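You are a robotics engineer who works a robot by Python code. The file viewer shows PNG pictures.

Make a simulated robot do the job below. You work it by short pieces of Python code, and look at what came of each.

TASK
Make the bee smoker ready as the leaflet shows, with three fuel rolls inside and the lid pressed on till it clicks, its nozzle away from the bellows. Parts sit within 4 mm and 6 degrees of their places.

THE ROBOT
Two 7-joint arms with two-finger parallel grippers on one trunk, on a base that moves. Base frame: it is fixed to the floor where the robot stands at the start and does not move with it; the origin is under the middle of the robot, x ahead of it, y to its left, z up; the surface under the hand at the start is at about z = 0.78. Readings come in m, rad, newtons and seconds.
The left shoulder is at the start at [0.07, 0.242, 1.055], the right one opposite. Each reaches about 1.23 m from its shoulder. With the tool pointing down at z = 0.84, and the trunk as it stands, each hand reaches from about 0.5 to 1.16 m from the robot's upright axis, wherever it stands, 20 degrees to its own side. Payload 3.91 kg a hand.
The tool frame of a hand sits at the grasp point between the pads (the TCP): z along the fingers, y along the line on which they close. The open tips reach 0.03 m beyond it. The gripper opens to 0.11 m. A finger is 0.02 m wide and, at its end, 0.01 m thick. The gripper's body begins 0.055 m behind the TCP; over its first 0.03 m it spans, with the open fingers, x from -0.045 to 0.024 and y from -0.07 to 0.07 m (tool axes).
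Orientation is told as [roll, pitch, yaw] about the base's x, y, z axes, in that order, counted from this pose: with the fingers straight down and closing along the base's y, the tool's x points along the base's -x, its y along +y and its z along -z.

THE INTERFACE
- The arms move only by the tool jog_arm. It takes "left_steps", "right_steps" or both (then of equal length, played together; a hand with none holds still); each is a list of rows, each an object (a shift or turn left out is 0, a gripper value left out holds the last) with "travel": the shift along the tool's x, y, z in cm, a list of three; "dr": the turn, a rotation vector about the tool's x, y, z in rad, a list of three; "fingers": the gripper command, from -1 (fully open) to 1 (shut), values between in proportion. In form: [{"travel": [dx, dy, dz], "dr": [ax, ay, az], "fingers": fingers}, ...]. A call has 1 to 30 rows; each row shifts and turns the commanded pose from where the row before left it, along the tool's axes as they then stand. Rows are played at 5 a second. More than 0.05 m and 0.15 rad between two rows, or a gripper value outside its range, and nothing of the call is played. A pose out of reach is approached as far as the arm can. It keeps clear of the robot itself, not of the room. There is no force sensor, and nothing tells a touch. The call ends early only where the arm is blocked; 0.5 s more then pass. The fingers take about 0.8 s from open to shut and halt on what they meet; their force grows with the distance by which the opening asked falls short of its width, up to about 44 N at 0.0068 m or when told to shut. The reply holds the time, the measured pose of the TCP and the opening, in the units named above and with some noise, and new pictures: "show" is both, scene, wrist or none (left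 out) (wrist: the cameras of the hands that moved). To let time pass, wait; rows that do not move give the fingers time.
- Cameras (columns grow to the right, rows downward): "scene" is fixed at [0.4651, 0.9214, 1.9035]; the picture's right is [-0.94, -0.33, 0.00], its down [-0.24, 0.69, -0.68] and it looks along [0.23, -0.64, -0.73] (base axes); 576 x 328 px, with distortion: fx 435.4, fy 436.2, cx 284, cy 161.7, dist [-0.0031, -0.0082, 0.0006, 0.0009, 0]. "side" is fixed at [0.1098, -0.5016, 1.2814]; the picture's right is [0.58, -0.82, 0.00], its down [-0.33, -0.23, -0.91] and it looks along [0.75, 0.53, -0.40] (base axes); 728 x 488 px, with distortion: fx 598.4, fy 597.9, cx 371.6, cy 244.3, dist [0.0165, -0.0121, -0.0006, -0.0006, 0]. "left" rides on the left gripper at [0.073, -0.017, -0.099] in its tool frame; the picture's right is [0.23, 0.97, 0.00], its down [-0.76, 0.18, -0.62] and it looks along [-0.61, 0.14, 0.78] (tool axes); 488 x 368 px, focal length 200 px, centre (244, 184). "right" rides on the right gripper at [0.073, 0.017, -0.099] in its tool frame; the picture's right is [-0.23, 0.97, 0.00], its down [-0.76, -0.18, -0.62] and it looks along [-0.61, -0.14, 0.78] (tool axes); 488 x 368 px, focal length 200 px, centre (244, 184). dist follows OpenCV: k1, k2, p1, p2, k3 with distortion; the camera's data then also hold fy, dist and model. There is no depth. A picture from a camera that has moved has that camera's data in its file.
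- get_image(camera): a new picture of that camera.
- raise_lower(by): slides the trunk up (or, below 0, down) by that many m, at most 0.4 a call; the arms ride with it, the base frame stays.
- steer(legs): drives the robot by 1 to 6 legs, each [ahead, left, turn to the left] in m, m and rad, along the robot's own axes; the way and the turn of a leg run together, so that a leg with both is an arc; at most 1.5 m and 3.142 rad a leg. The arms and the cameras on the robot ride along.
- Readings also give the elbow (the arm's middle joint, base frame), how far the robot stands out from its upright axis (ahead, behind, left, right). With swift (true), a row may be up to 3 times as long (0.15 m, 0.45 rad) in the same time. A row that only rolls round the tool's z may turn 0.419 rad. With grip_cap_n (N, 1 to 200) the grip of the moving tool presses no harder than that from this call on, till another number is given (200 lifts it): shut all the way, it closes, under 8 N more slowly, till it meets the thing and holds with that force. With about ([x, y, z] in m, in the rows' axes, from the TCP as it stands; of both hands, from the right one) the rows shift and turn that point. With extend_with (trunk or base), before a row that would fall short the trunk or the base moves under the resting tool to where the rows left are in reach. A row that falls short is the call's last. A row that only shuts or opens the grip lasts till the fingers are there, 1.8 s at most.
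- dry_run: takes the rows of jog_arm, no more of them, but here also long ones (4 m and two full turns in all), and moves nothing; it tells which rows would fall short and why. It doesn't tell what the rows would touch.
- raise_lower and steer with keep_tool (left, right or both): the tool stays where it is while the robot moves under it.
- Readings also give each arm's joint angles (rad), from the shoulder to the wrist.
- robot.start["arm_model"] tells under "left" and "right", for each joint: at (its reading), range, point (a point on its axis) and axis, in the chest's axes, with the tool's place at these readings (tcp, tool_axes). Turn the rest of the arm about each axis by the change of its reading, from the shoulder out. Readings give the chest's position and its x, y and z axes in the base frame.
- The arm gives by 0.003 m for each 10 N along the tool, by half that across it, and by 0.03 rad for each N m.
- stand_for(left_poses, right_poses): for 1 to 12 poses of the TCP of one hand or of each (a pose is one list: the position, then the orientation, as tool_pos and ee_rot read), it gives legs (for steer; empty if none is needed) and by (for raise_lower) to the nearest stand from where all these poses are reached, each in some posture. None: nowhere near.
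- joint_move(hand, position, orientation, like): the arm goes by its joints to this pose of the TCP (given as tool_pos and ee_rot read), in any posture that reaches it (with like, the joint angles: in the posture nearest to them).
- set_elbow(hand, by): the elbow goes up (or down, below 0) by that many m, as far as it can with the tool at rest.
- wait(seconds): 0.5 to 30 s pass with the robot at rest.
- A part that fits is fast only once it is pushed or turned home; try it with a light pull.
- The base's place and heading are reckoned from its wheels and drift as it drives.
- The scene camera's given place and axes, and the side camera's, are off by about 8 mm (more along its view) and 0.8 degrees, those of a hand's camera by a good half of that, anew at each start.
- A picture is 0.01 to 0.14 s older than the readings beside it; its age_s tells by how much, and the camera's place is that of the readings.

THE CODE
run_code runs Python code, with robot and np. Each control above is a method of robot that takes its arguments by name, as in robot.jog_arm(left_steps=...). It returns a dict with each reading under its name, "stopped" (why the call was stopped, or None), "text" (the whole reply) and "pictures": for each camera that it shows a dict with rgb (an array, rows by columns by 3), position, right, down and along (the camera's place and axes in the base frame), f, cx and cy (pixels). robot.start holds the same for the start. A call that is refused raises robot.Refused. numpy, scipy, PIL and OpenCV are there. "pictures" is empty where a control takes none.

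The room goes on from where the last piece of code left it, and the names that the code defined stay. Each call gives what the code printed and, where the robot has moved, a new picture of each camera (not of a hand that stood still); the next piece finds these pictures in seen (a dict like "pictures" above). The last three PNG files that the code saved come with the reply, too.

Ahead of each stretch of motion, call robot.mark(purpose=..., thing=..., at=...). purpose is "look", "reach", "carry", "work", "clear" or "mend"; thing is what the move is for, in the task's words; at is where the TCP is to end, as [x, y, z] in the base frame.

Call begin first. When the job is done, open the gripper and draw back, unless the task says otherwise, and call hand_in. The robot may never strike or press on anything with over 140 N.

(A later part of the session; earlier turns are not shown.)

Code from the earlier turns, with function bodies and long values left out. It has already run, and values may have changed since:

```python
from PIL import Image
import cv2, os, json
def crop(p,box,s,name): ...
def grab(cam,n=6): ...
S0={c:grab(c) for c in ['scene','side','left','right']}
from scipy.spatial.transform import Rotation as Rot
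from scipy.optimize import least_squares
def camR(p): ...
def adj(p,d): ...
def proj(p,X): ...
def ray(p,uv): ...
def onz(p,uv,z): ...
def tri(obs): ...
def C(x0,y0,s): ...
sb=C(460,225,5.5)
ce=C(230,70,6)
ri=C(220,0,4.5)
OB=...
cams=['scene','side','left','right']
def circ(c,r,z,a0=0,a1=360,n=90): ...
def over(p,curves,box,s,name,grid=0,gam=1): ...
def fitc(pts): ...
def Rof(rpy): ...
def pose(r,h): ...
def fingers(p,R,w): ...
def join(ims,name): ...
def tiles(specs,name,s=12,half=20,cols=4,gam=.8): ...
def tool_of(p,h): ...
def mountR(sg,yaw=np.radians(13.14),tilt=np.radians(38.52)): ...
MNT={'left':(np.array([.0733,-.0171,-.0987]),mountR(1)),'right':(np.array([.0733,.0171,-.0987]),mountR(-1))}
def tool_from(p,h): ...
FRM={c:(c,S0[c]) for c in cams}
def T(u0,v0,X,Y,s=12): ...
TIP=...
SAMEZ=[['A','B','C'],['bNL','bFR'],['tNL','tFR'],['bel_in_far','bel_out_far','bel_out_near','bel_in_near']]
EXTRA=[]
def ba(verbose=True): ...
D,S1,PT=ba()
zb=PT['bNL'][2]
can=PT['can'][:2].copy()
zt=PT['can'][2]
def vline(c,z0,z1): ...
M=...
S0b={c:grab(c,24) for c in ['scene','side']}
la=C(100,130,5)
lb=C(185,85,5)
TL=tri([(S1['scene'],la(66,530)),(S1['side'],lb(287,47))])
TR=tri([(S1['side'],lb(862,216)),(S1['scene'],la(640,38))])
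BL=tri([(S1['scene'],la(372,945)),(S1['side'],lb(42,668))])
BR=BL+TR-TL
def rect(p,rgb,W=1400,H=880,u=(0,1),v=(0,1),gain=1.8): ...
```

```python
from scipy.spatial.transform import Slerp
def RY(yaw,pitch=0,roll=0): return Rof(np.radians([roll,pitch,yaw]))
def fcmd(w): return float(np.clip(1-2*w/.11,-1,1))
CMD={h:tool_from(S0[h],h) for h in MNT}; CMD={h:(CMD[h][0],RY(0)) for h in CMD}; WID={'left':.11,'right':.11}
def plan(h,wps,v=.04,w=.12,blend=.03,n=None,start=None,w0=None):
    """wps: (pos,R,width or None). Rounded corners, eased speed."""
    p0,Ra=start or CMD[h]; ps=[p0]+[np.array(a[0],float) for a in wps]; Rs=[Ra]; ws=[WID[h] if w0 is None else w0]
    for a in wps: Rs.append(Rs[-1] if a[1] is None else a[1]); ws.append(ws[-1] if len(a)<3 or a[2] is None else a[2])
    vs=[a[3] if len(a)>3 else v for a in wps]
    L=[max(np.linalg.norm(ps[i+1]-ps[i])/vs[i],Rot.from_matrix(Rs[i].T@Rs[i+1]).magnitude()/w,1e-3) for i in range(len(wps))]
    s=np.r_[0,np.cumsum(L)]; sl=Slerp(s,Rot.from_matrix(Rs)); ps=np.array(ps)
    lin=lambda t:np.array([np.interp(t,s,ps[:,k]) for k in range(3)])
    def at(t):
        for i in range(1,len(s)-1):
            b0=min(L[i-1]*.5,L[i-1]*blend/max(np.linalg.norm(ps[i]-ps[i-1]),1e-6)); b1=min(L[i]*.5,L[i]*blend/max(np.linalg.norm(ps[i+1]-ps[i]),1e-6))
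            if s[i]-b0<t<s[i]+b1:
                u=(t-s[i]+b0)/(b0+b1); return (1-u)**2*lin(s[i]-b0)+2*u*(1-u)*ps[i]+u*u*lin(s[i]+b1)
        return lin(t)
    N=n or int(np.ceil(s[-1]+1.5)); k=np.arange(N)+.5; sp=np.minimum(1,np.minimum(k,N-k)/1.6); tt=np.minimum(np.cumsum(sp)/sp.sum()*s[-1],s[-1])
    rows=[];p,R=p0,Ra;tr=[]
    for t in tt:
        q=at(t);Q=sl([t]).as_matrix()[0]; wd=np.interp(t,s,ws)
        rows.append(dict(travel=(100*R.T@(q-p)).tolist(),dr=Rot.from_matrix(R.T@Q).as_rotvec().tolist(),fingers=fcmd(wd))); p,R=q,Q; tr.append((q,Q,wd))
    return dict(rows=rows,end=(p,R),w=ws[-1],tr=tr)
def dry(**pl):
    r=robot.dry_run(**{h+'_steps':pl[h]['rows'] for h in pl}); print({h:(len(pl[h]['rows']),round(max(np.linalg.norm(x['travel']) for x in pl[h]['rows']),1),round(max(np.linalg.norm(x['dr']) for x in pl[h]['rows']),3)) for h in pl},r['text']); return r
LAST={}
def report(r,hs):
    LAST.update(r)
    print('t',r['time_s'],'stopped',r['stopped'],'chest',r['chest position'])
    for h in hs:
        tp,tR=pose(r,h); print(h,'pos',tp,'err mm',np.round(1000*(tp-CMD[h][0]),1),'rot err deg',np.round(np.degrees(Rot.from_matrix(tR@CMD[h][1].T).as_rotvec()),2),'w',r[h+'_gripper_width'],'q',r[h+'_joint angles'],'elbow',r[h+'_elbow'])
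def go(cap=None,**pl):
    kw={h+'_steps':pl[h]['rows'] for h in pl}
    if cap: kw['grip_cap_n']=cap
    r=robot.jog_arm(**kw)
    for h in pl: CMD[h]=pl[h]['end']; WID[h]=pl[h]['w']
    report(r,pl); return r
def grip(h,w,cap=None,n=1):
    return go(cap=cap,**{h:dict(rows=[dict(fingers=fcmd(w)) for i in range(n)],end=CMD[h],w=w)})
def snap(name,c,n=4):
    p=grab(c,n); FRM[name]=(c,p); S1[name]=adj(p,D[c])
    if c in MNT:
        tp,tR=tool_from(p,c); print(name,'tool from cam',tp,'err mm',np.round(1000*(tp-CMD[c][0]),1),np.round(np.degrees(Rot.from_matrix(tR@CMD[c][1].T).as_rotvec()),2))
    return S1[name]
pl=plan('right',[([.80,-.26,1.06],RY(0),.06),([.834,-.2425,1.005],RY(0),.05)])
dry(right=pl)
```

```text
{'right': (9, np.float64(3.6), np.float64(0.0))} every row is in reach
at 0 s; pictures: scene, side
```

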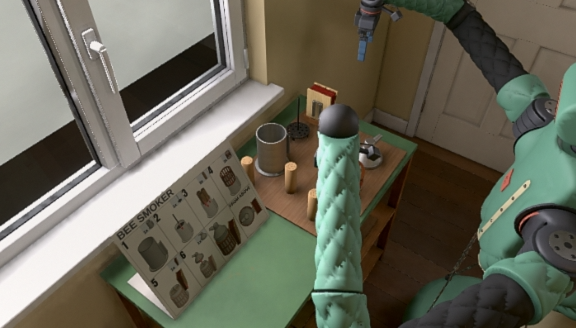

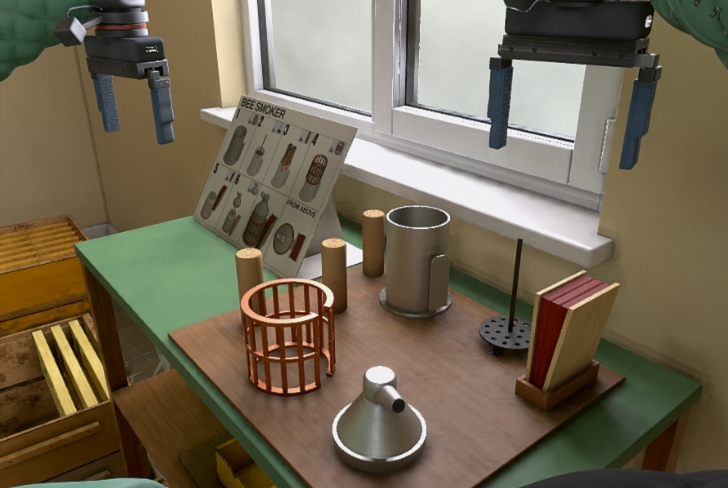

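```python
robot.mark(purpose='reach',thing='grate',at=[.834,-.2425,.947])
pl=plan('right',[([.815,-.252,1.06],RY(0),.055),([.834,-.2425,1.0],RY(0),.045)])
r=go(right=pl)
p=snap('r1','right'); s_=snap('s1','side')
Image.fromarray(p['rgb']).resize((1464,1104),Image.BICUBIC).save('a.png')
```

```text
t 3.2 stopped None chest [0.01, 0.0014, 1.0551]
right pos [ 0.8323 -0.2397  1.0041] err mm [-1.7  2.8  4.1] rot err deg [ 0.17 -0.11  0.  ] w 0.0455 q [1.754, 0.777, -1.557, 1.641, -1.436, 1.695, -2.269] elbow [0.4715, -0.5949, 1.1317]
r1 tool from cam [ 0.8317 -0.2397  1.0041] err mm [-2.3  2.8  4.1] [ 0.18 -0.03  0.01]
at 3 s; pictures: scene, right, side, a.png
```

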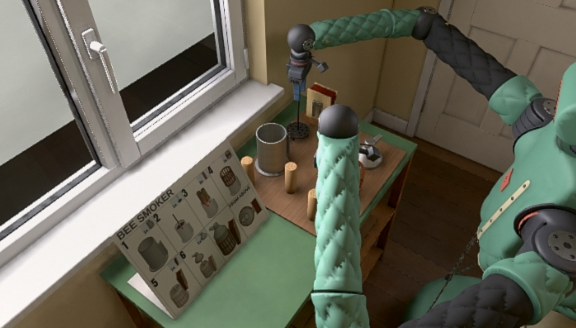

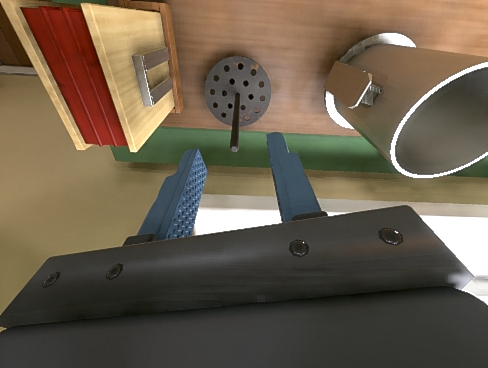

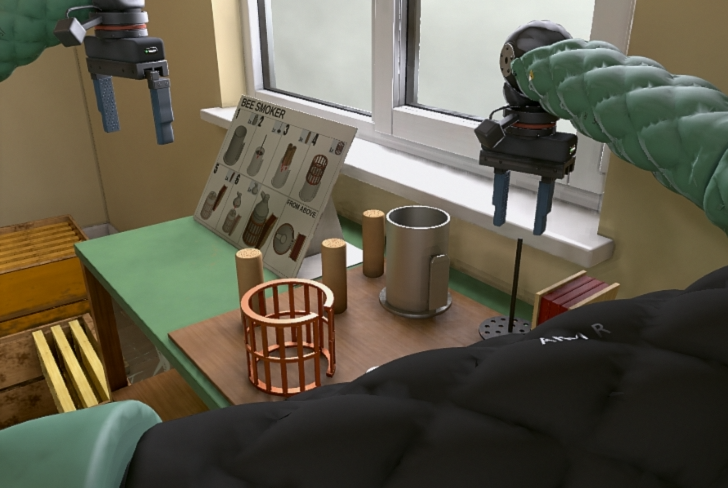

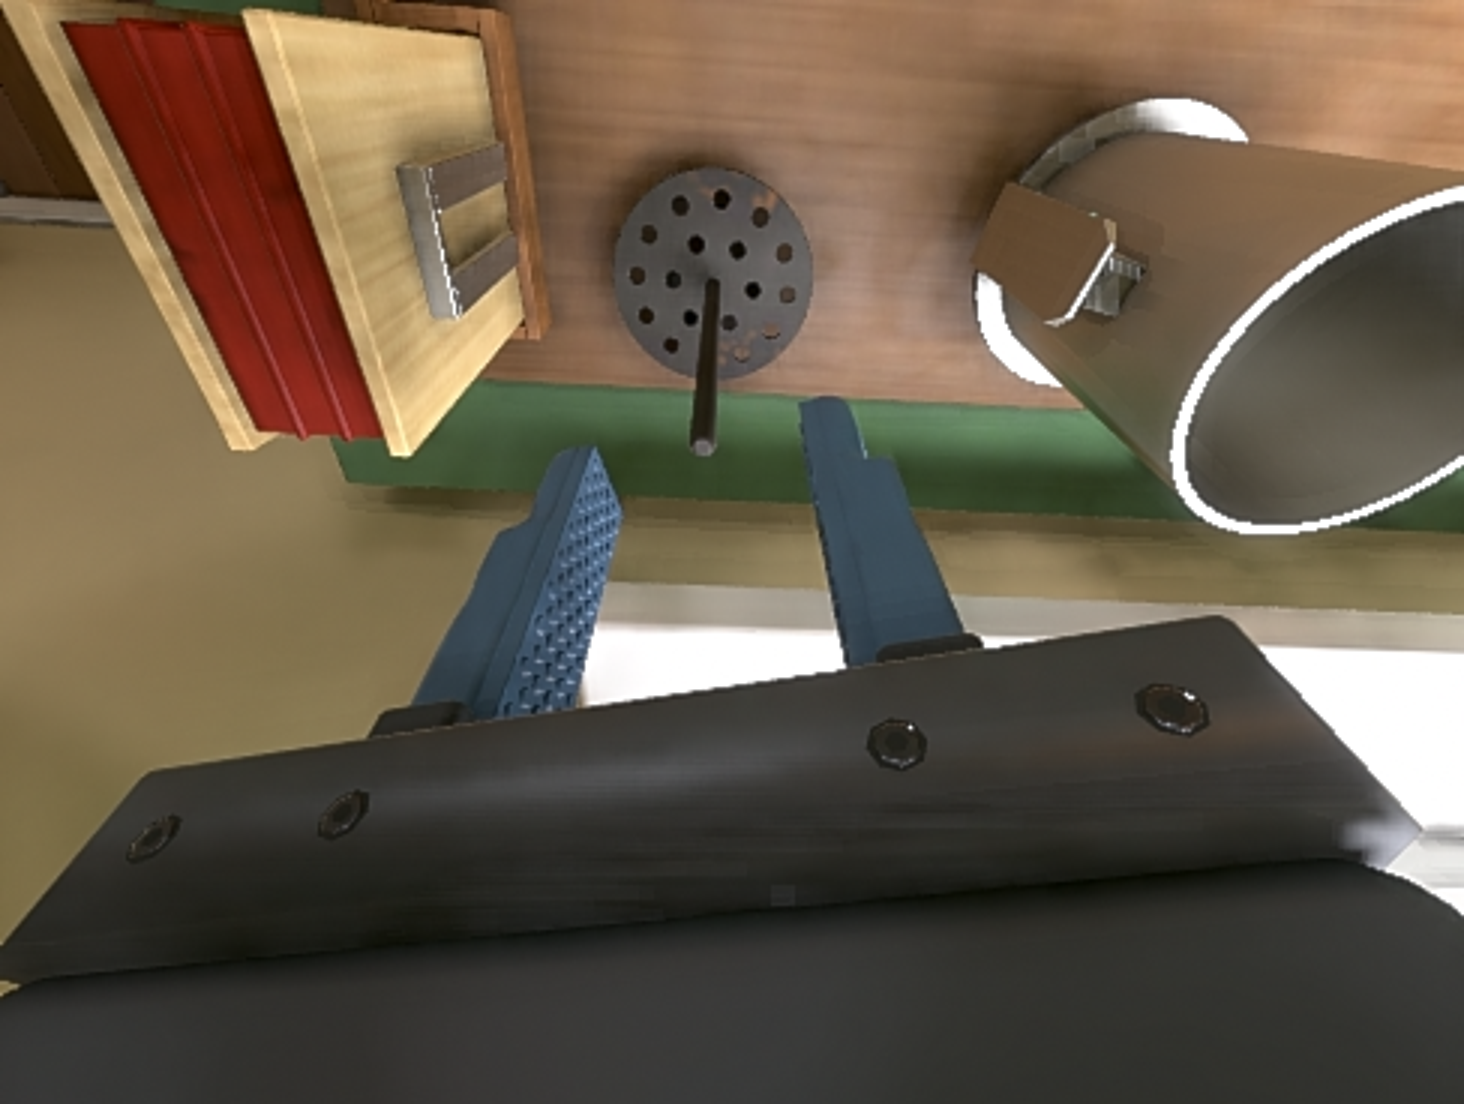

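```python
p=snap('r1','right',8)
crop(p,(120,30,190,120),12,'a.png');crop(p,(315,50,395,130),13,'b.png')
tiles([(p,(234,148)),(p,(135,150)),(p,(79,148)),(p,(82,4)),(p,(116,160)),(p,(200,160)),(p,(268,140)),(p,(237,90))],'c.png',s=10,half=16,cols=4)
```

```text
r1 tool from cam [ 0.8317 -0.2397  1.0041] err mm [-2.3  2.8  4.1] [ 0.18 -0.03  0.01]
at 3 s; pictures: a.png, b.png, c.png
```

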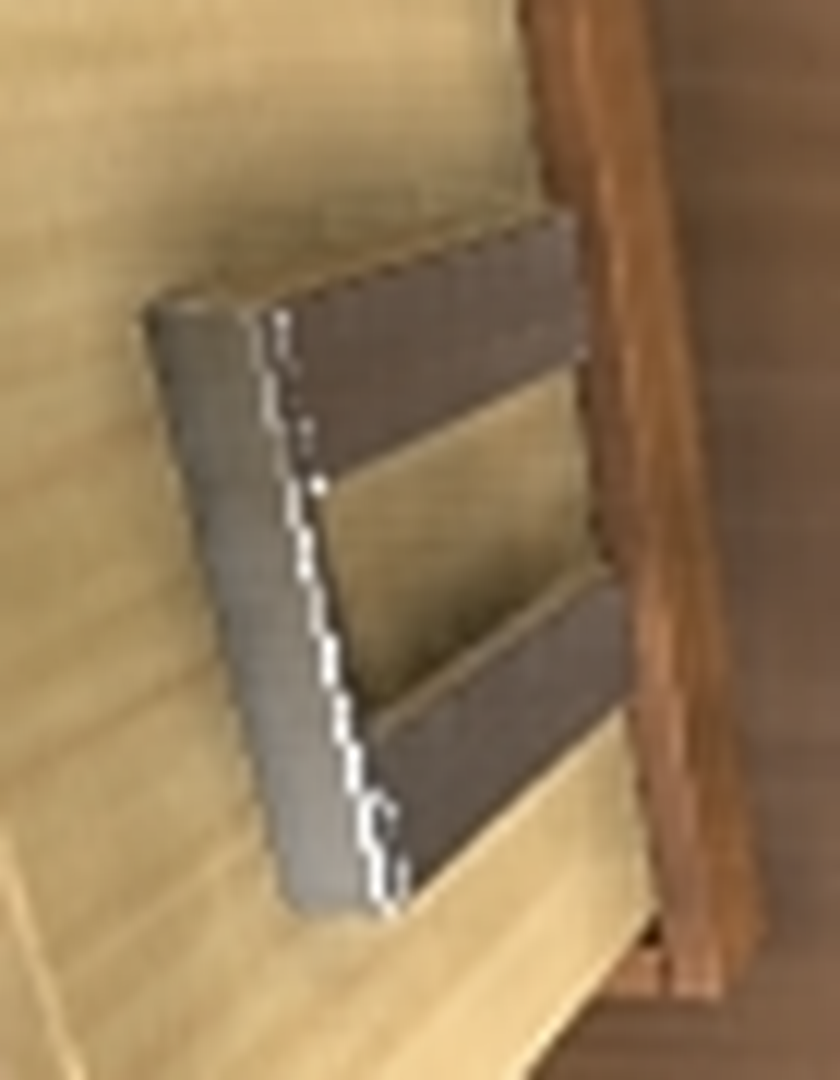

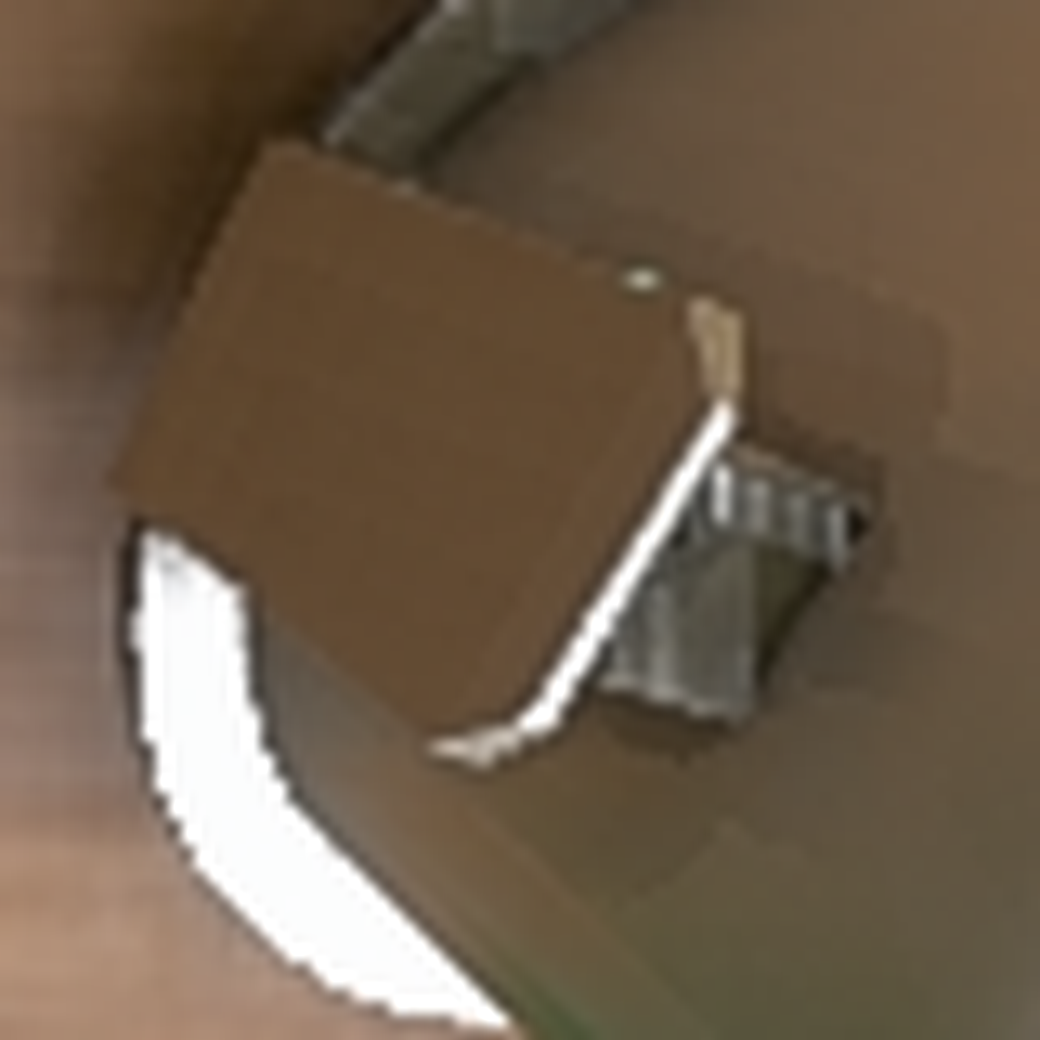

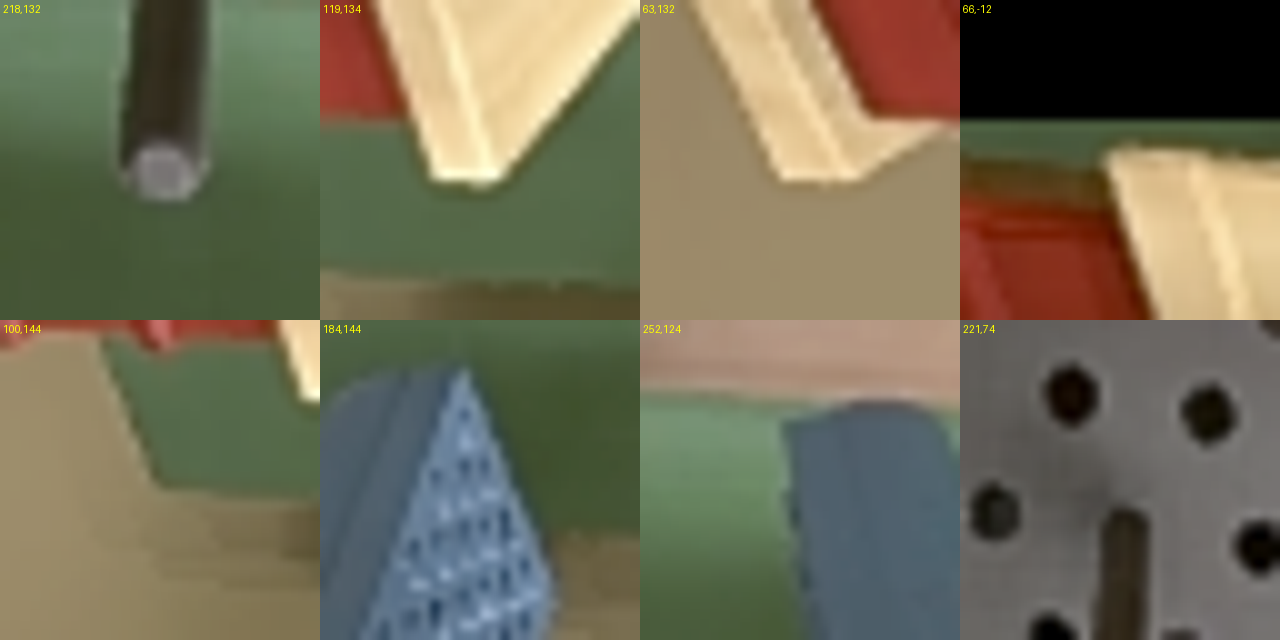

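```python
from scipy.ndimage import map_coordinates
def ridge(p,c,r,z,a0=0,a1=360,n=60,half=4,minb=215,con=50):
    g=p['rgb'].astype(float).min(2); X=circ(c,r,z,a0,a1,n); uv=proj(p,X)
    X2=circ(c,r,z,a0+.5,a1+.5,n); t=proj(p,X2)-uv; t/=np.linalg.norm(t,axis=1)[:,None]; nr=np.c_[t[:,1],-t[:,0]]
    out=[]; s=np.arange(-half-2,half+2.01,.25)
    for q,m in zip(uv,nr):
        if not(6<q[0]<g.shape[1]-6 and 6<q[1]<g.shape[0]-6): continue
        pr=map_coordinates(g,[q[1]+s*m[1]-.5,q[0]+s*m[0]-.5],order=1); i=np.argmax(np.where(np.abs(s)<=half,pr,0)); pk=pr[i]
        lo=pr[:i+1].min();hi=pr[i:].min()
        if pk<minb or pk-max(lo,hi)<con: continue
        a=i
        while pr[a]>(pk+lo)/2 and a>0:a-=1
        b=i
        while pr[b]>(pk+hi)/2 and b<len(s)-1:b+=1
        sa_=np.interp((pk+lo)/2,pr[a:a+2],s[a:a+2]); sb_=np.interp((pk+hi)/2,pr[b-1:b+1][::-1],s[b-1:b+1][::-1])
        out.append(q+m*(sa_+sb_)/2)
    return np.array(out)
def rays(p,uv):
    K=np.array([[p['f'],0,p['cx']],[0,p.get('fy',p['f']),p['cy']],[0,0,1]])
    n=cv2.undistortPoints(np.array(uv,float)[:,None],K,np.array(p.get('dist',np.zeros(5)),float))[:,0]
    return np.c_[n,np.ones(len(n))]@camR(p).T
def onzs(p,uv,z):
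    d=rays(p,uv); return p['position']+d*((z-p['position'][2])/d[:,2])[:,None]
def circ_res(p,uv,c,z,r):
    X=onzs(p,uv,z); d=X[:,:2]-c[:2]; rr=np.linalg.norm(d,axis=1); u=d/rr[:,None]
    Y=np.c_[c[:2]+r*u,np.full(len(u),z)]; a=proj(p,Y); t=proj(p,Y+1e-4*np.c_[-u[:,1],u[:,0],0*rr])-a; t/=np.linalg.norm(t,axis=1)[:,None]
    e=uv-a; return e[:,0]*t[:,1]-e[:,1]*t[:,0]
def T10(u0,v0,X,Y): return T(u0,v0,X,Y,10)
OB['rodtop']['r1']=T10(218,132,163,171);OB['bel_in_far']['r1']=T10(119,134,177,184);OB['bel_out_far']['r1']=T10(63,132,140,182)
OB['bel_in_near']['r1']=T10(66,-12,240,150);OB['tFR']['r1']=T10(100,144,160,167)
OB.pop('rodbase')
TIP+=[('r1','r1',-1,1,0,.045,T10(184,144,146,46),.4),('r1','r1',-1,-1,0,.045,T10(184,144,238,280),.4),('r1','r1',1,1,0,.045,T10(252,124,140,103),.4)]
D,S1,PT=ba(False)
RIM={f:ridge(S1[f],PT['can'],.048,PT['can'][2],minb=(150 if f=='scene' else 215),con=(30 if f=='scene' else 50)) for f in ['side','scene','left','right','r1']}
print({f:len(v) for f,v in RIM.items()})
RM=[.048]
def rimres(cs,PT):
    c=PT['can']; rs=np.concatenate([np.linalg.norm(onzs(cs[f],uv,c[2])[:,:2]-c[:2],axis=1) for f,uv in RIM.items()]); RM[0]=rs.mean()
    return np.concatenate([circ_res(cs[f],uv,c,c[2],RM[0])/(.25*np.sqrt(max(1,len(uv)/6))) for f,uv in RIM.items()])
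EXTRA[:]=[rimres]
D,S1,PT=ba(); print(RM)
for f,uv in RIM.items(): e=circ_res(S1[f],uv,PT['can'],PT['can'][2],RM[0]); print(f,e.mean(),e.std(),fitc(onzs(S1[f],uv,PT['can'][2]))[:2])
```

```text
{'side': 17, 'scene': 5, 'left': 24, 'right': 31, 'r1': 37}
right right [-0.   0.4];right right [-0.1  0.1];right right [0.1 0. ];right right [-0.   0.1];left left [-0.  -0.4];left left [ 0.1 -0. ];left left [-0.3 -0. ];left left [0.2 0.2];side right [0.9 0.2];side right [0.1 0.2];side right [-0.7  0. ];side right [-0.1  0.5];side left [ 0.4 -0. ];side left [-0.2 -0.6];side left [ 0.5 -0.6];side left [ 0.1 -0.8];scene right [-0.1  0.2];scene right [-0.3  0.1];r1 r1 [-0.1 -0.3];r1 r1 [ 0.1 -0.6];r1 r1 [0. 0.];
 A [0.6646 0.1112 0.9068] [('side', [-0.3, 0.0]), ('left', [-0.4, 0.9]), ('scene', [0.4, 0.2])]
 B [0.7652 0.0279 0.9072] [('side', [0.1, 0.3]), ('scene', [1.0, 0.0]), ('right', [-0.4, -0.4]), ('left', [0.6, 1.1])]
 C [0.9089 0.0526 0.9068] [('side', [0.1, -0.0]), ('scene', [0.2, -0.3]), ('right', [0.3, 0.2])]
 can [ 0.8695 -0.0602  0.9382] [('side', [0.0, -0.1]), ('scene', [-0.5, -0.2])]
 rodtop [ 0.8364 -0.2418  0.957 ] [('side', [0.1, -0.3]), ('scene', [-0.1, 0.8]), ('right', [-0.2, -0.1]), ('r1', [0.0, -0.0])]
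 bFR [ 0.8514 -0.4042  0.7868] [('side', [0.0, -0.0]), ('right', [0.0, -0.1])]
 bNL [0.565  0.1962 0.7868] [('side', [0.0, 0.0]), ('left', [0.0, -0.0])]
 bel_in_far [ 0.8312 -0.332   0.9364] [('side', [-0.5, -0.0]), ('scene', [0.1, 0.0]), ('right', [-0.5, -0.0]), ('r1', [-0.1, 0.2])]
 bel_out_far [ 0.817  -0.3816  0.9367] [('side', [0.5, -0.0]), ('scene', [-0.1, -0.1]), ('right', [0.0, -0.2]), ('r1', [0.3, -0.3])]
 bel_out_near [ 0.7207 -0.3535  0.9365] [('side', [0.4, -0.1]), ('scene', [-0.0, 0.2]), ('right', [0.4, -0.3])]
 bel_in_near [ 0.7346 -0.3046  0.9363] [('side', [-0.7, -0.1]), ('right', [-0.2, 0.1]), ('r1', [-0.1, 0.1])]
 cage_end_far [ 0.6199 -0.0802  0.8972] [('side', [-0.3, 0.5]), ('right', [0.2, 0.6]), ('left', [-0.2, 0.0])]
 lidtop [ 0.5616 -0.1972  0.8771] [('side', [-0.0, 0.0]), ('scene', [-0.0, -0.0])]
 tNL [0.6828 0.6523 0.7768] [('side', [-0.0, 0.1]), ('left', [0.0, 0.1])]
 tFR [ 0.906  -0.4921  0.7767] [('side', [-0.1, 0.0]), ('right', [-0.1, 0.0]), ('scene', [0.2, -0.0]), ('r1', [-0.0, 0.2])]
 {'scene': array([ 0.0006, -0.0041, -0.008 ,  0.0099, -0.0077, -0.0032]), 'side': array([-0.0005,  0.004 , -0.0076,  0.0005,  0.0033,  0.0014]), 'left': array([-0.0011, -0.0006, -0.003 , -0.0088, -0.005 ,  0.0041]), 'right': array([ 0.0053, -0.0004,  0.008 ,  0.0001,  0.0076, -0.0058])} [-0.0002  0.0007 -0.0001] {'left': array([-0.0002,  0.0002,  0.0001, -0.0003, -0.0002, -0.0002]), 'right': array([ 0.    ,  0.0001, -0.0003, -0.    , -0.0001,  0.0006]), 'r1': array([ 0.0001, -0.0004,  0.0001,  0.0002,  0.0004, -0.001 ])}
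[np.float64(0.04829669625509318)]
side -0.019445644499062713 0.10246686175156125 (array([ 0.8696, -0.06  ]), np.float64(0.04836838644520933))
scene 0.04499931157452082 0.13316904216439168 (array([ 0.866 , -0.0628]), np.float64(0.05215004959217653))
left 0.007487332160789488 0.12265155225573685 (array([ 0.87  , -0.0599]), np.float64(0.048679005762358014))
right 0.022441271445523218 0.1201255731212209 (array([ 0.8695, -0.0602]), np.float64(0.04825040513048549))
r1 -0.043123230396216995 0.12411849547872582 (array([ 0.8696, -0.0601]), np.float64(0.04835572292207396))
at 3 s; pictures: none, as the robot has not moved
```

```python
can=PT['can'][:2].copy(); zt=PT['can'][2]; zb=PT['bNL'][2]
rb=C(315,50,13); s2=C(400,240,11); ra=C(120,30,12); l2=C(20,130,11)
p=S1['r1'];sd=S1['side']
Q={'botN':tri([(p,rb(268,138)),(sd,s2(322,770))]),'botF':tri([(p,rb(106,484)),(sd,s2(518,718))]),'topN':tri([(p,rb(730,405)),(sd,s2(405,182))]),'topF':tri([(p,rb(535,728)),(sd,s2(495,165))])}
for k,v in Q.items(): d=v[:2]-can; print(k,v,np.linalg.norm(d),np.degrees(np.arctan2(d[1],d[0])))
def onplane(p,uv,x0,n):
    d=ray(p,uv); return p['position']+d*((x0-p['position'])@n)/(d@n)
for th in [-108,-106.5,-105]:
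    u=np.array([np.cos(np.radians(th)),np.sin(np.radians(th)),0]);v=np.array([-u[1],u[0],0]);o=np.r_[can,0]
    for rr in [.067,.069]:
        print(th,rr,[np.round([(X-o)@v*1000,X[2]*1000],1).tolist() for X in [onplane(p,rb(*q),o+rr*u,u) for q in [(268,138),(106,484),(690,300),(430,745),(718,400),(525,720)]]+[onplane(sd,s2(*q),o+rr*u,u) for q in [(322,770),(518,718),(348,250),(548,210)]]])
# bellows frame
bn,bf=PT['bel_in_near'],PT['bel_in_far']; bv=(bf-bn);print('bellows width',np.linalg.norm(bv),np.degrees(np.arctan2(bv[1],bv[0])), np.degrees(np.arctan2(*(PT['bel_out_far']-PT['bel_out_near'])[1::-1])))
bv[2]=0;bv/=np.linalg.norm(bv); bu=np.array([-bv[1],bv[0],0]); bo=(bn+bf)/2
print('bo',bo,'thick',(bo-PT['bel_out_far'])@bu,(bo-PT['bel_out_near'])@bu)
print('cap back',[np.round([(X-bo)@bv*1000,X[2]*1000],1).tolist() for X in [onplane(p,ra(*q),bo,bu) for q in [(143,308),(288,915)]]])
for dd in [.008,.009,.01,.011]:
    print(dd,[np.round([(X-bo)@bv*1000,X[2]*1000],1).tolist() for X in [onplane(p,ra(*q),bo+dd*bu,bu) for q in [(275,308),(398,912),(320,490),(372,742),(575,208),(590,358),(615,580)]]])
for z in [.807,.809,.811]:
    print('disc',z,fitc([onz(p,(a/3,b/3),z) for a,b in [(614,272),(813,272),(715,167),(690,378),(645,200),(785,203),(643,345),(783,347)]])[:2])
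print('web top',[np.round([(X-o)@u*1000,(X-o)@v*1000],1).tolist() for X in [onz(p,rb(*q),.884) for q in [(735,445),(872,505),(745,722),(597,685)]]])
crop(S0['right'],(235,105,285,190),12,'a.png')
```

```text
botN [ 0.8225 -0.1138  0.8082] 0.07132914155002715 -131.2007284583912
botF [ 0.8504 -0.1293  0.8091] 0.07173629198239748 -105.48478716214403
topN [ 0.827  -0.1179  0.901 ] 0.0717059014833965 -126.3395114796289
topF [ 0.8486 -0.123   0.8955] 0.06624655910442215 -108.41877633570763
-108 0.067 [[-27.9, 810.4], [5.2, 797.6], [-28.0, 891.5], [5.7, 881.5], [-23.3, 899.9], [0.1, 893.3], [-30.3, 810.0], [8.1, 805.2], [-29.8, 891.6], [8.2, 886.8]]
-108 0.069 [[-28.3, 815.3], [4.2, 802.7], [-28.4, 895.0], [4.8, 885.2], [-23.8, 903.3], [-0.8, 896.8], [-32.2, 811.5], [6.1, 806.8], [-31.7, 892.9], [6.2, 888.2]]
-106.5 0.067 [[-29.8, 812.2], [3.5, 797.3], [-29.9, 892.8], [4.1, 881.3], [-25.2, 901.0], [-1.7, 893.4], [-32.9, 810.6], [6.6, 805.1], [-32.4, 892.1], [6.6, 886.7]]
-106.5 0.069 [[-30.3, 817.2], [2.5, 802.5], [-30.4, 896.3], [3.0, 885.0], [-25.8, 904.4], [-2.6, 896.9], [-34.9, 812.3], [4.5, 806.7], [-34.4, 893.5], [4.5, 888.1]]
-105 0.067 [[-31.8, 814.2], [1.8, 797.1], [-31.9, 894.2], [2.3, 881.1], [-27.2, 902.2], [-3.4, 893.5], [-35.6, 811.4], [5.0, 804.9], [-35.0, 892.7], [5.1, 886.6]]
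-105 0.069 [[-32.3, 819.2], [0.7, 802.4], [-32.4, 897.8], [1.2, 884.9], [-27.8, 905.6], [-4.5, 897.1], [-37.7, 813.0], [2.8, 806.6], [-37.1, 894.1], [2.8, 888.0]]
bellows width 0.1004286331701587 -15.822824922318881 -16.296991331783488
bo [ 0.7829 -0.3183  0.9364] thick 0.051639042578665945 0.05080799978050835
cap back [[-20.1, 899.1], [20.7, 899.8]]
0.008 [[-20.2, 896.5], [20.6, 898.0], [-8.8, 895.5], [8.4, 896.0], [-20.7, 824.2], [-9.0, 826.4], [9.7, 829.1]]
0.009 [[-20.5, 898.9], [19.8, 900.4], [-9.3, 897.9], [7.7, 898.4], [-21.0, 827.5], [-9.4, 829.7], [9.0, 832.3]]
0.01 [[-20.8, 901.3], [19.0, 902.8], [-9.7, 900.4], [7.1, 900.8], [-21.3, 830.8], [-9.8, 833.0], [8.4, 835.6]]
0.011 [[-21.2, 903.7], [18.2, 905.2], [-10.2, 902.8], [6.4, 903.2], [-21.6, 834.0], [-10.3, 836.2], [7.7, 838.8]]
disc 0.807 (array([ 0.8355, -0.2416]), np.float64(0.044575851845478874))
disc 0.809 (array([ 0.835 , -0.2415]), np.float64(0.04426732764062162))
disc 0.811 (array([ 0.8345, -0.2413]), np.float64(0.0439588034357592))
web top [[53.8, -21.1], [41.5, -17.4], [44.1, -1.3], [57.0, -3.6]]
at 3 s; pictures: a.png
```

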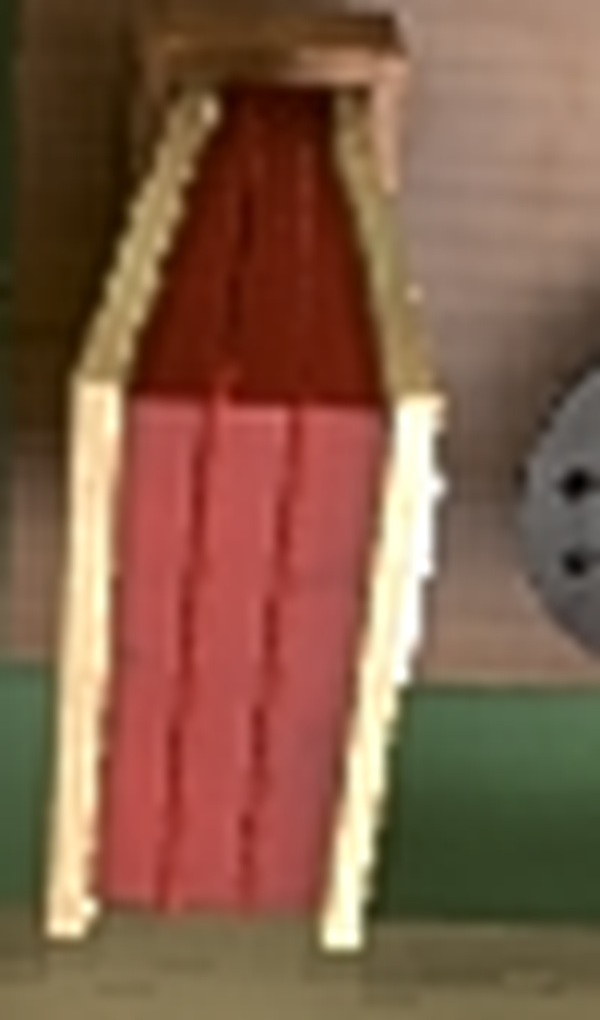

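```python
def railframe(th,c=None):
    u=np.array([np.cos(np.radians(th)),np.sin(np.radians(th)),0]);return np.r_[can if c is None else c,0],u,np.array([-u[1],u[0],0])
for th in [-117.5,-118.5]:
    o,u,v=railframe(th)
    for rr in [.069,.070]:
        print(th,rr,[np.round([(X-o)@v*1000,X[2]*1000],1).tolist() for X in [onplane(p,rb(*q),o+rr*u,u) for q in [(268,138),(106,484),(690,300),(430,745),(718,400),(525,720)]]+[onplane(sd,s2(*q),o+rr*u,u) for q in [(322,770),(518,718),(348,250),(548,210)]]])
def railmodel(th=-118.2,c=None,r0=.066,r1=.0695,hw=.0155,z0=.8075,z1=.8975,ww=.007,zw=.893):
    o,u,v=railframe(th,c); f=lambda a,b,z:o+a*u+b*v+np.array([0,0,z]); L=[]
    for r in (r1,r0): L.append(np.array([f(r,-hw,z0),f(r,hw,z0),f(r,hw,z1-.006),f(r,hw-.005,z1),f(r,-hw+.005,z1),f(r,-hw,z1-.006),f(r,-hw,z0)]))
    L.append(np.array([f(r0,-ww,zw),f(.05,-ww,zw),f(.05,ww,zw),f(r0,ww,zw)])); return L
M=railmodel()
a=over(S1['r1'],M,(315,50,395,130),11,'a.png');b=over(S1['side'],M,(415,240,465,325),11,'b.png',gam=.7);c=over(S1['left'],M,(30,140,90,195),14,'c.png',gam=.7)
```

```text
-117.5 0.069 [[-16.4, 806.3], [15.1, 806.7], [-16.5, 888.5], [15.6, 888.2], [-11.9, 898.4], [10.4, 898.2], [-17.5, 808.5], [16.0, 808.2], [-17.0, 890.4], [16.1, 889.3]]
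-117.5 0.07 [[-16.4, 808.7], [14.8, 809.1], [-16.5, 890.3], [15.3, 889.9], [-12.0, 900.0], [10.2, 899.8], [-18.1, 809.2], [15.3, 808.9], [-17.7, 891.0], [15.3, 889.9]]
-118.5 0.069 [[-15.2, 805.6], [16.2, 807.3], [-15.3, 888.1], [16.7, 888.7], [-10.7, 898.1], [11.6, 898.5], [-16.1, 808.3], [17.0, 808.4], [-15.6, 890.3], [17.1, 889.5]]
-118.5 0.07 [[-15.2, 808.0], [15.9, 809.7], [-15.3, 889.8], [16.4, 890.4], [-10.7, 899.7], [11.3, 900.1], [-16.7, 809.0], [16.3, 809.1], [-16.3, 890.9], [16.4, 890.0]]
at 3 s; pictures: a.png, b.png, c.png
```

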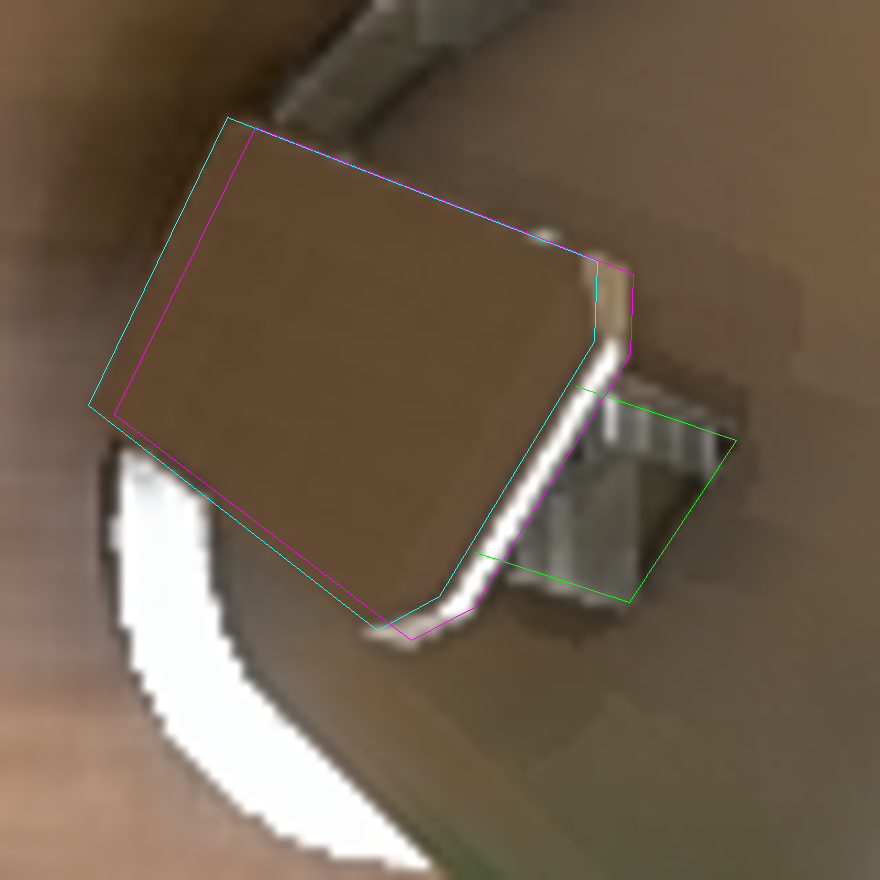

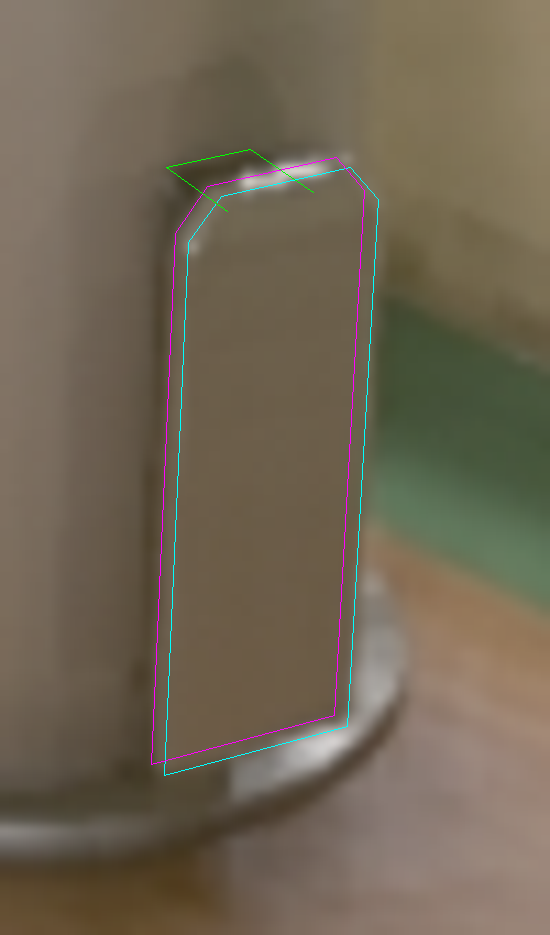

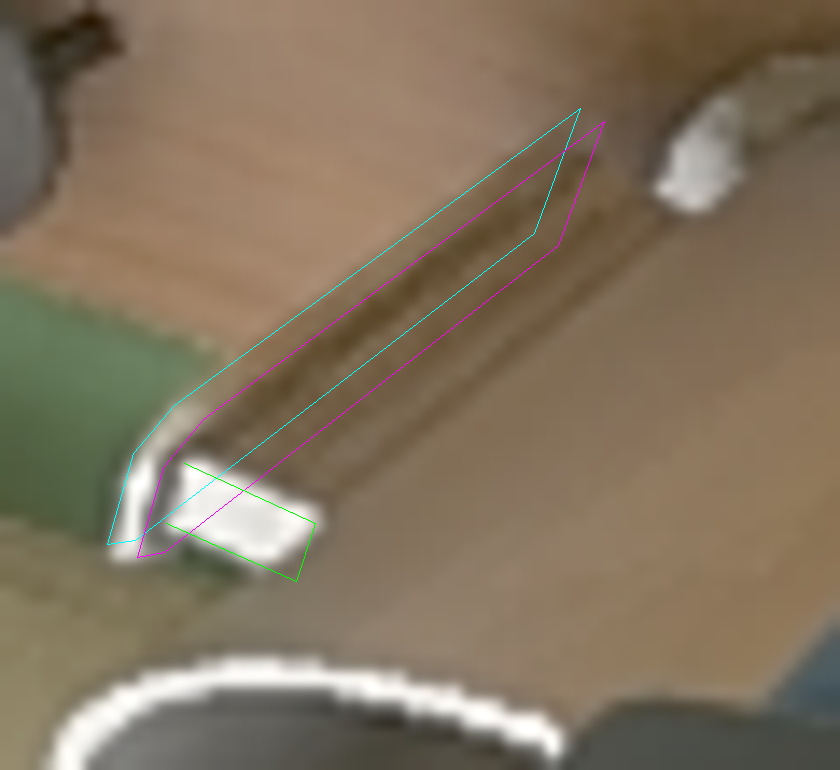

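```python
def sync(h,rot=True):
    p=robot.get_image(camera=h)['pictures'][h]; tp,tR=tool_from(p,h)
    CMD[h]=(tp,tR if rot else CMD[h][1]); return CMD[h]
def intool(h,X,f=None):
    tp,tR=tool_from(FRM[f][1],h) if f else CMD[h]; return (np.array(X)-tp)@tR
sync('right')
pl=plan('right',[([.836,-.2417,.985],RY(0),.036),([.836,-.2417,.945],RY(0),.024)],v=.025,blend=.015)
r=go(right=pl); p=snap('r2','right')
over(p,[circ(PT['rodtop'],.004,.957),circ(PT['rodtop'],.044,.808),circ(can,.0483,zt)],(150,40,488,260),4,'a.png')
```

```text
t 5.4 stopped None chest [0.0099, 0.0006, 1.0531]
right pos [ 0.8354 -0.2448  0.944 ] err mm [-0.6 -3.1 -1. ] rot err deg [-0.29  0.06  0.  ] w 0.0235 q [1.705, 0.787, -1.595, 1.651, -1.48, 1.634, -2.276] elbow [0.4769, -0.6002, 1.1092]
r2 tool from cam [ 0.836  -0.2429  0.9438] err mm [ 0.  -1.2 -1.2] [-0.34  0.07  0.09]
at 5 s; pictures: scene, right, side, a.png
```

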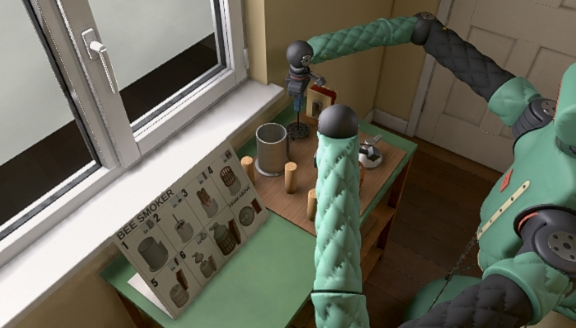

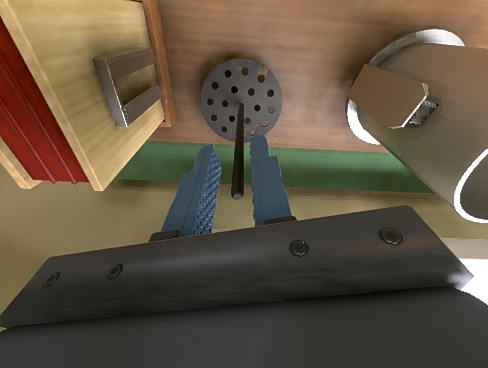

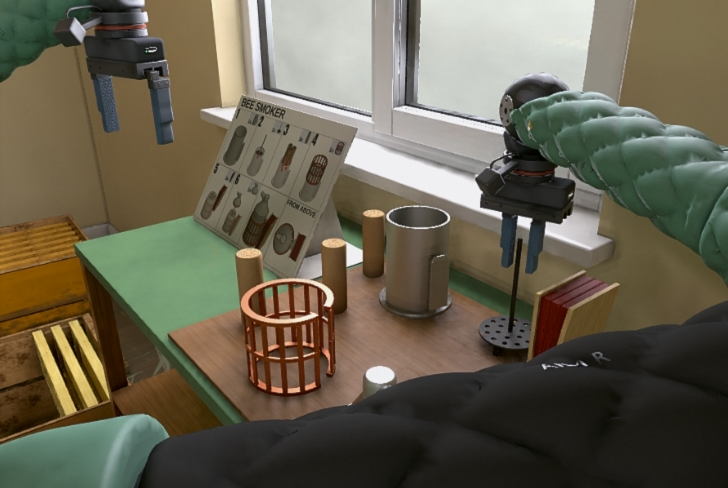

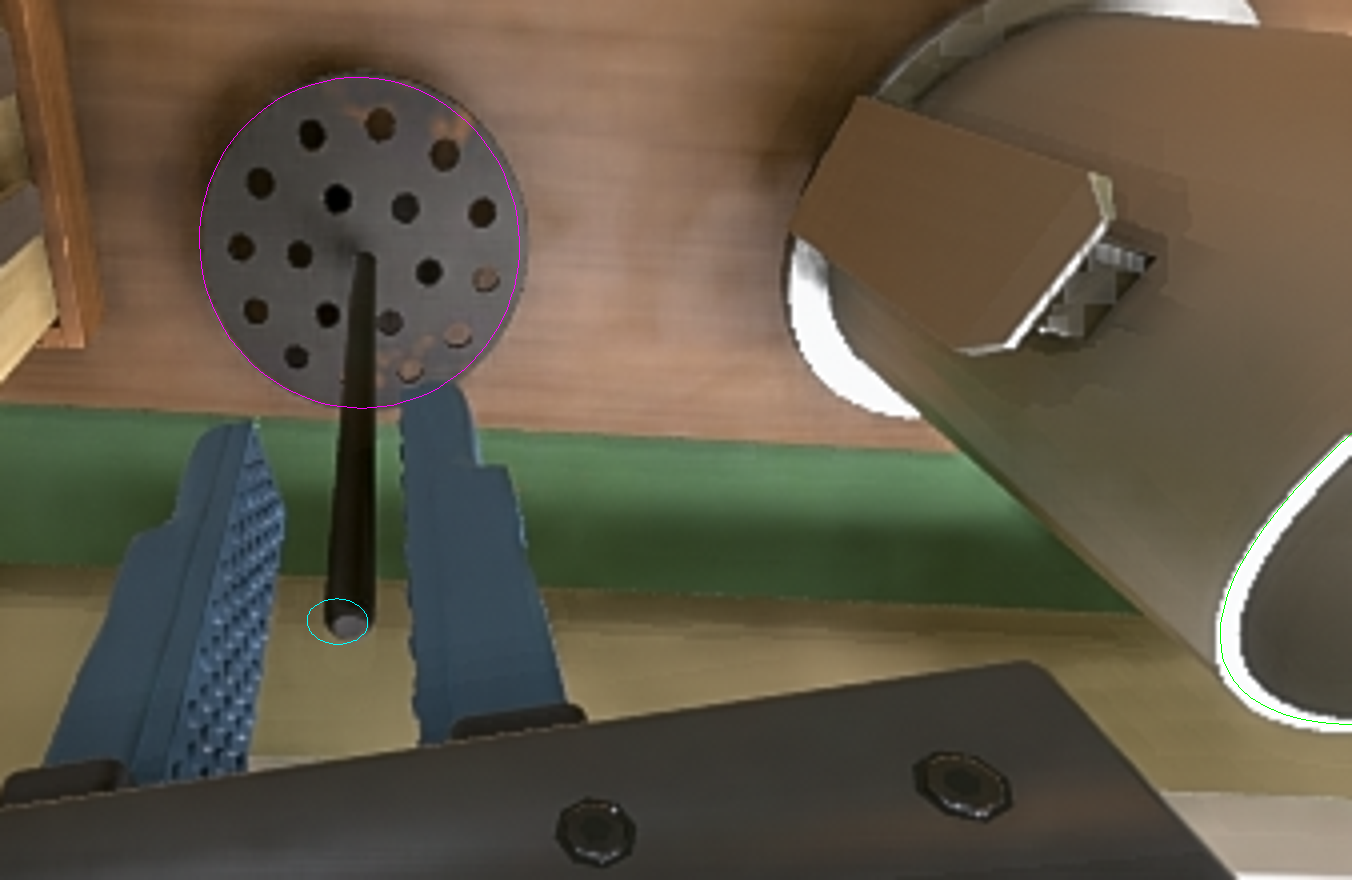

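```python
CMD['right']=(np.array([.8358,-.2443,.944]),CMD['right'][1])
pl=plan('right',[([.836,-.2419,.944],RY(0),.014)],n=2); pl['rows'].append(dict(fingers=1.)); pl['w']=0.
r=go(right=pl); p=snap('r3','right')
over(p,[circ(PT['rodtop'],.004,.957),circ(PT['rodtop'],.044,.808),circ(can,.0483,zt)],(150,40,488,260),4,'a.png')
```

```text
t 6.4 stopped None chest [0.0099, 0.0006, 1.0531]
right pos [ 0.8363 -0.243   0.943 ] err mm [ 0.3 -1.1 -1. ] rot err deg [-0.29  0.17  0.  ] w 0.006 q [1.703, 0.784, -1.593, 1.649, -1.48, 1.632, -2.274] elbow [0.479, -0.598, 1.1077]
r3 tool from cam [ 0.8365 -0.2419  0.9433] err mm [ 0.5 -0.  -0.7] [-0.31  0.13  0.09]
at 6 s; pictures: scene, right, side, a.png
```

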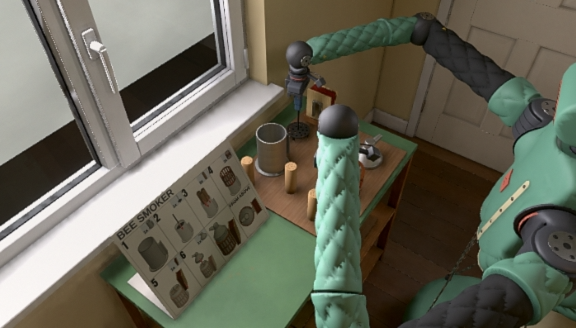

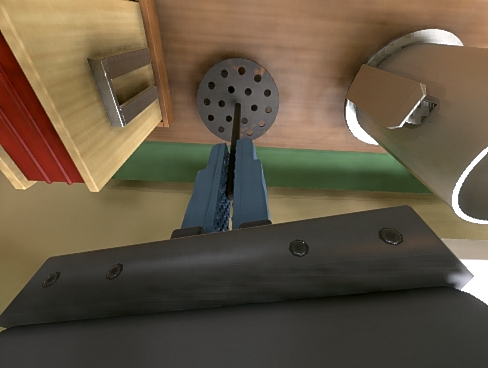

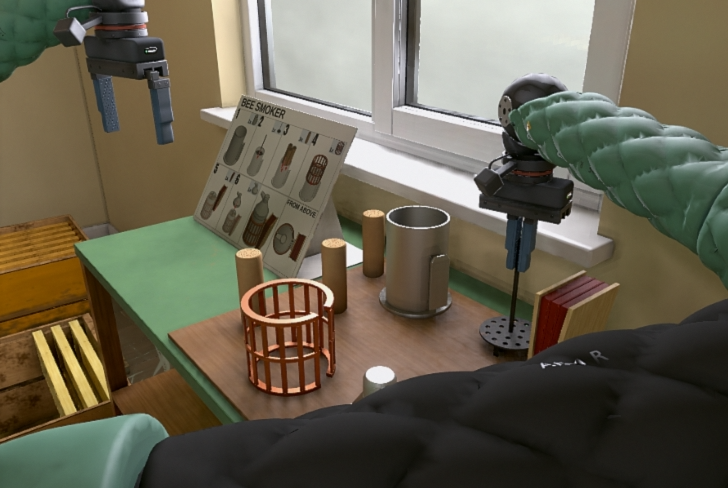

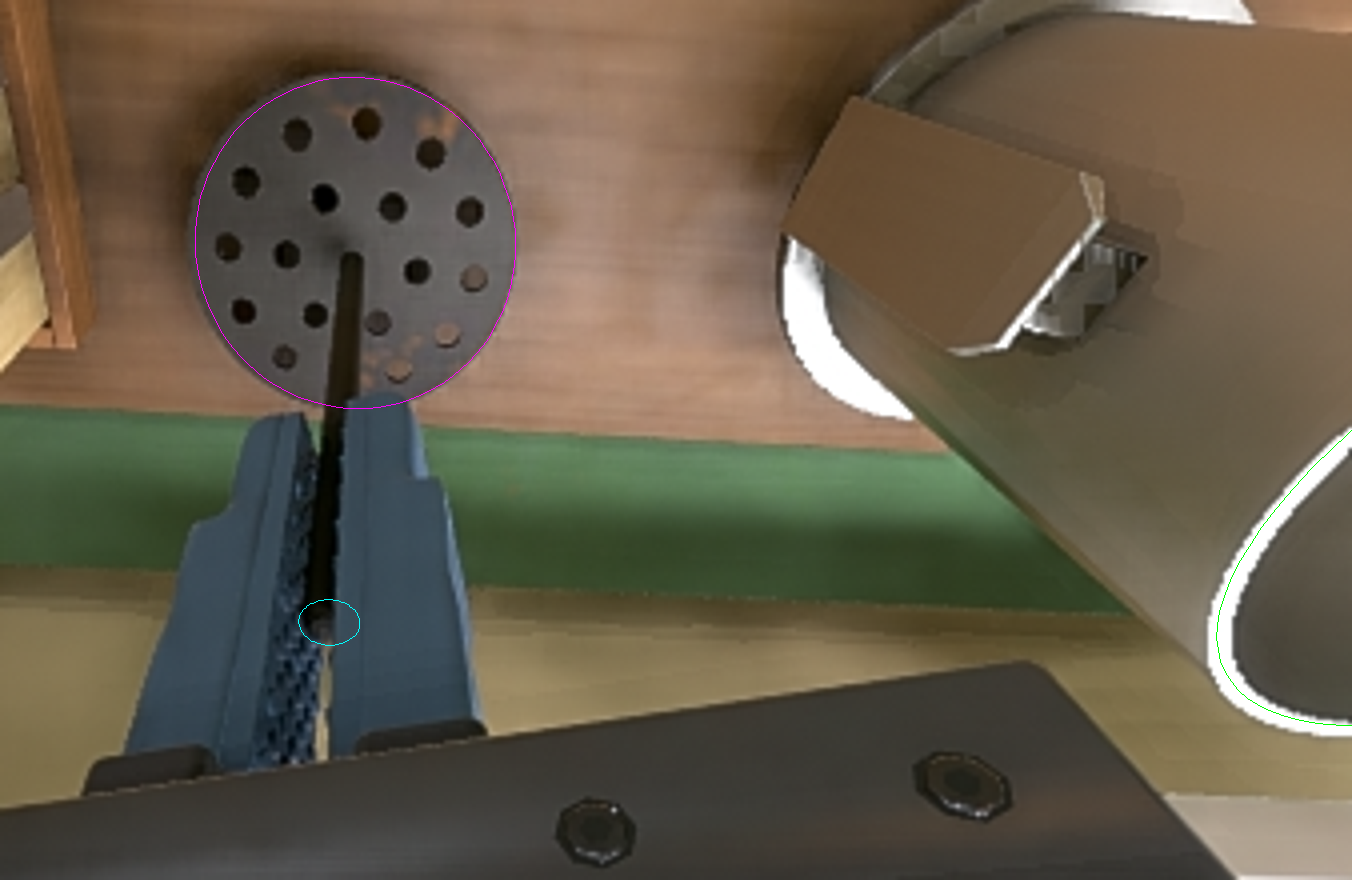

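```python
robot.mark(purpose='carry',thing='grate',at=[.8695,-.0602,.948])
CMD['right']=(np.array([.8364,-.2428,.9432]),RY(0,.1,-.3))
pl=plan('right',[([.838,-.235,1.0],RY(0),None,.03),([.848,-.19,1.115],RY(0)),([.8695,-.0602,1.112],RY(0))],blend=.04)
r=dry(right=pl)
if 'every row' in r['text']:
    r=go(right=pl); p=snap('r4','right'); s_=snap('s4','side'); l_=snap('l4','left')
    over(p,[circ(can,.0483,zt)],(150,40,350,200),6,'a.png')
```

```text
{'right': (10, np.float64(3.9), np.float64(0.003))} every row is in reach
t 8.9 stopped None chest [0.0104, 0.0012, 1.0561]
right pos [ 0.8706 -0.0575  1.1115] err mm [ 1.1  2.7 -0.5] rot err deg [-0.23 -0.17 -0.  ] w 0.006 q [1.85, 0.445, -1.515, 1.393, -1.361, 1.78, -2.166] elbow [0.5565, -0.4417, 1.1967]
r4 tool from cam [ 0.8692 -0.0577  1.1119] err mm [-0.3  2.5 -0.1] [-0.16 -0.14 -0.02]
l4 tool from cam [0.5956 0.2372 1.1099] err mm [ 0.4  0.8 -0.3] [ 0.05  0.12 -0.02]
at 9 s; pictures: scene, right, side, a.png
```

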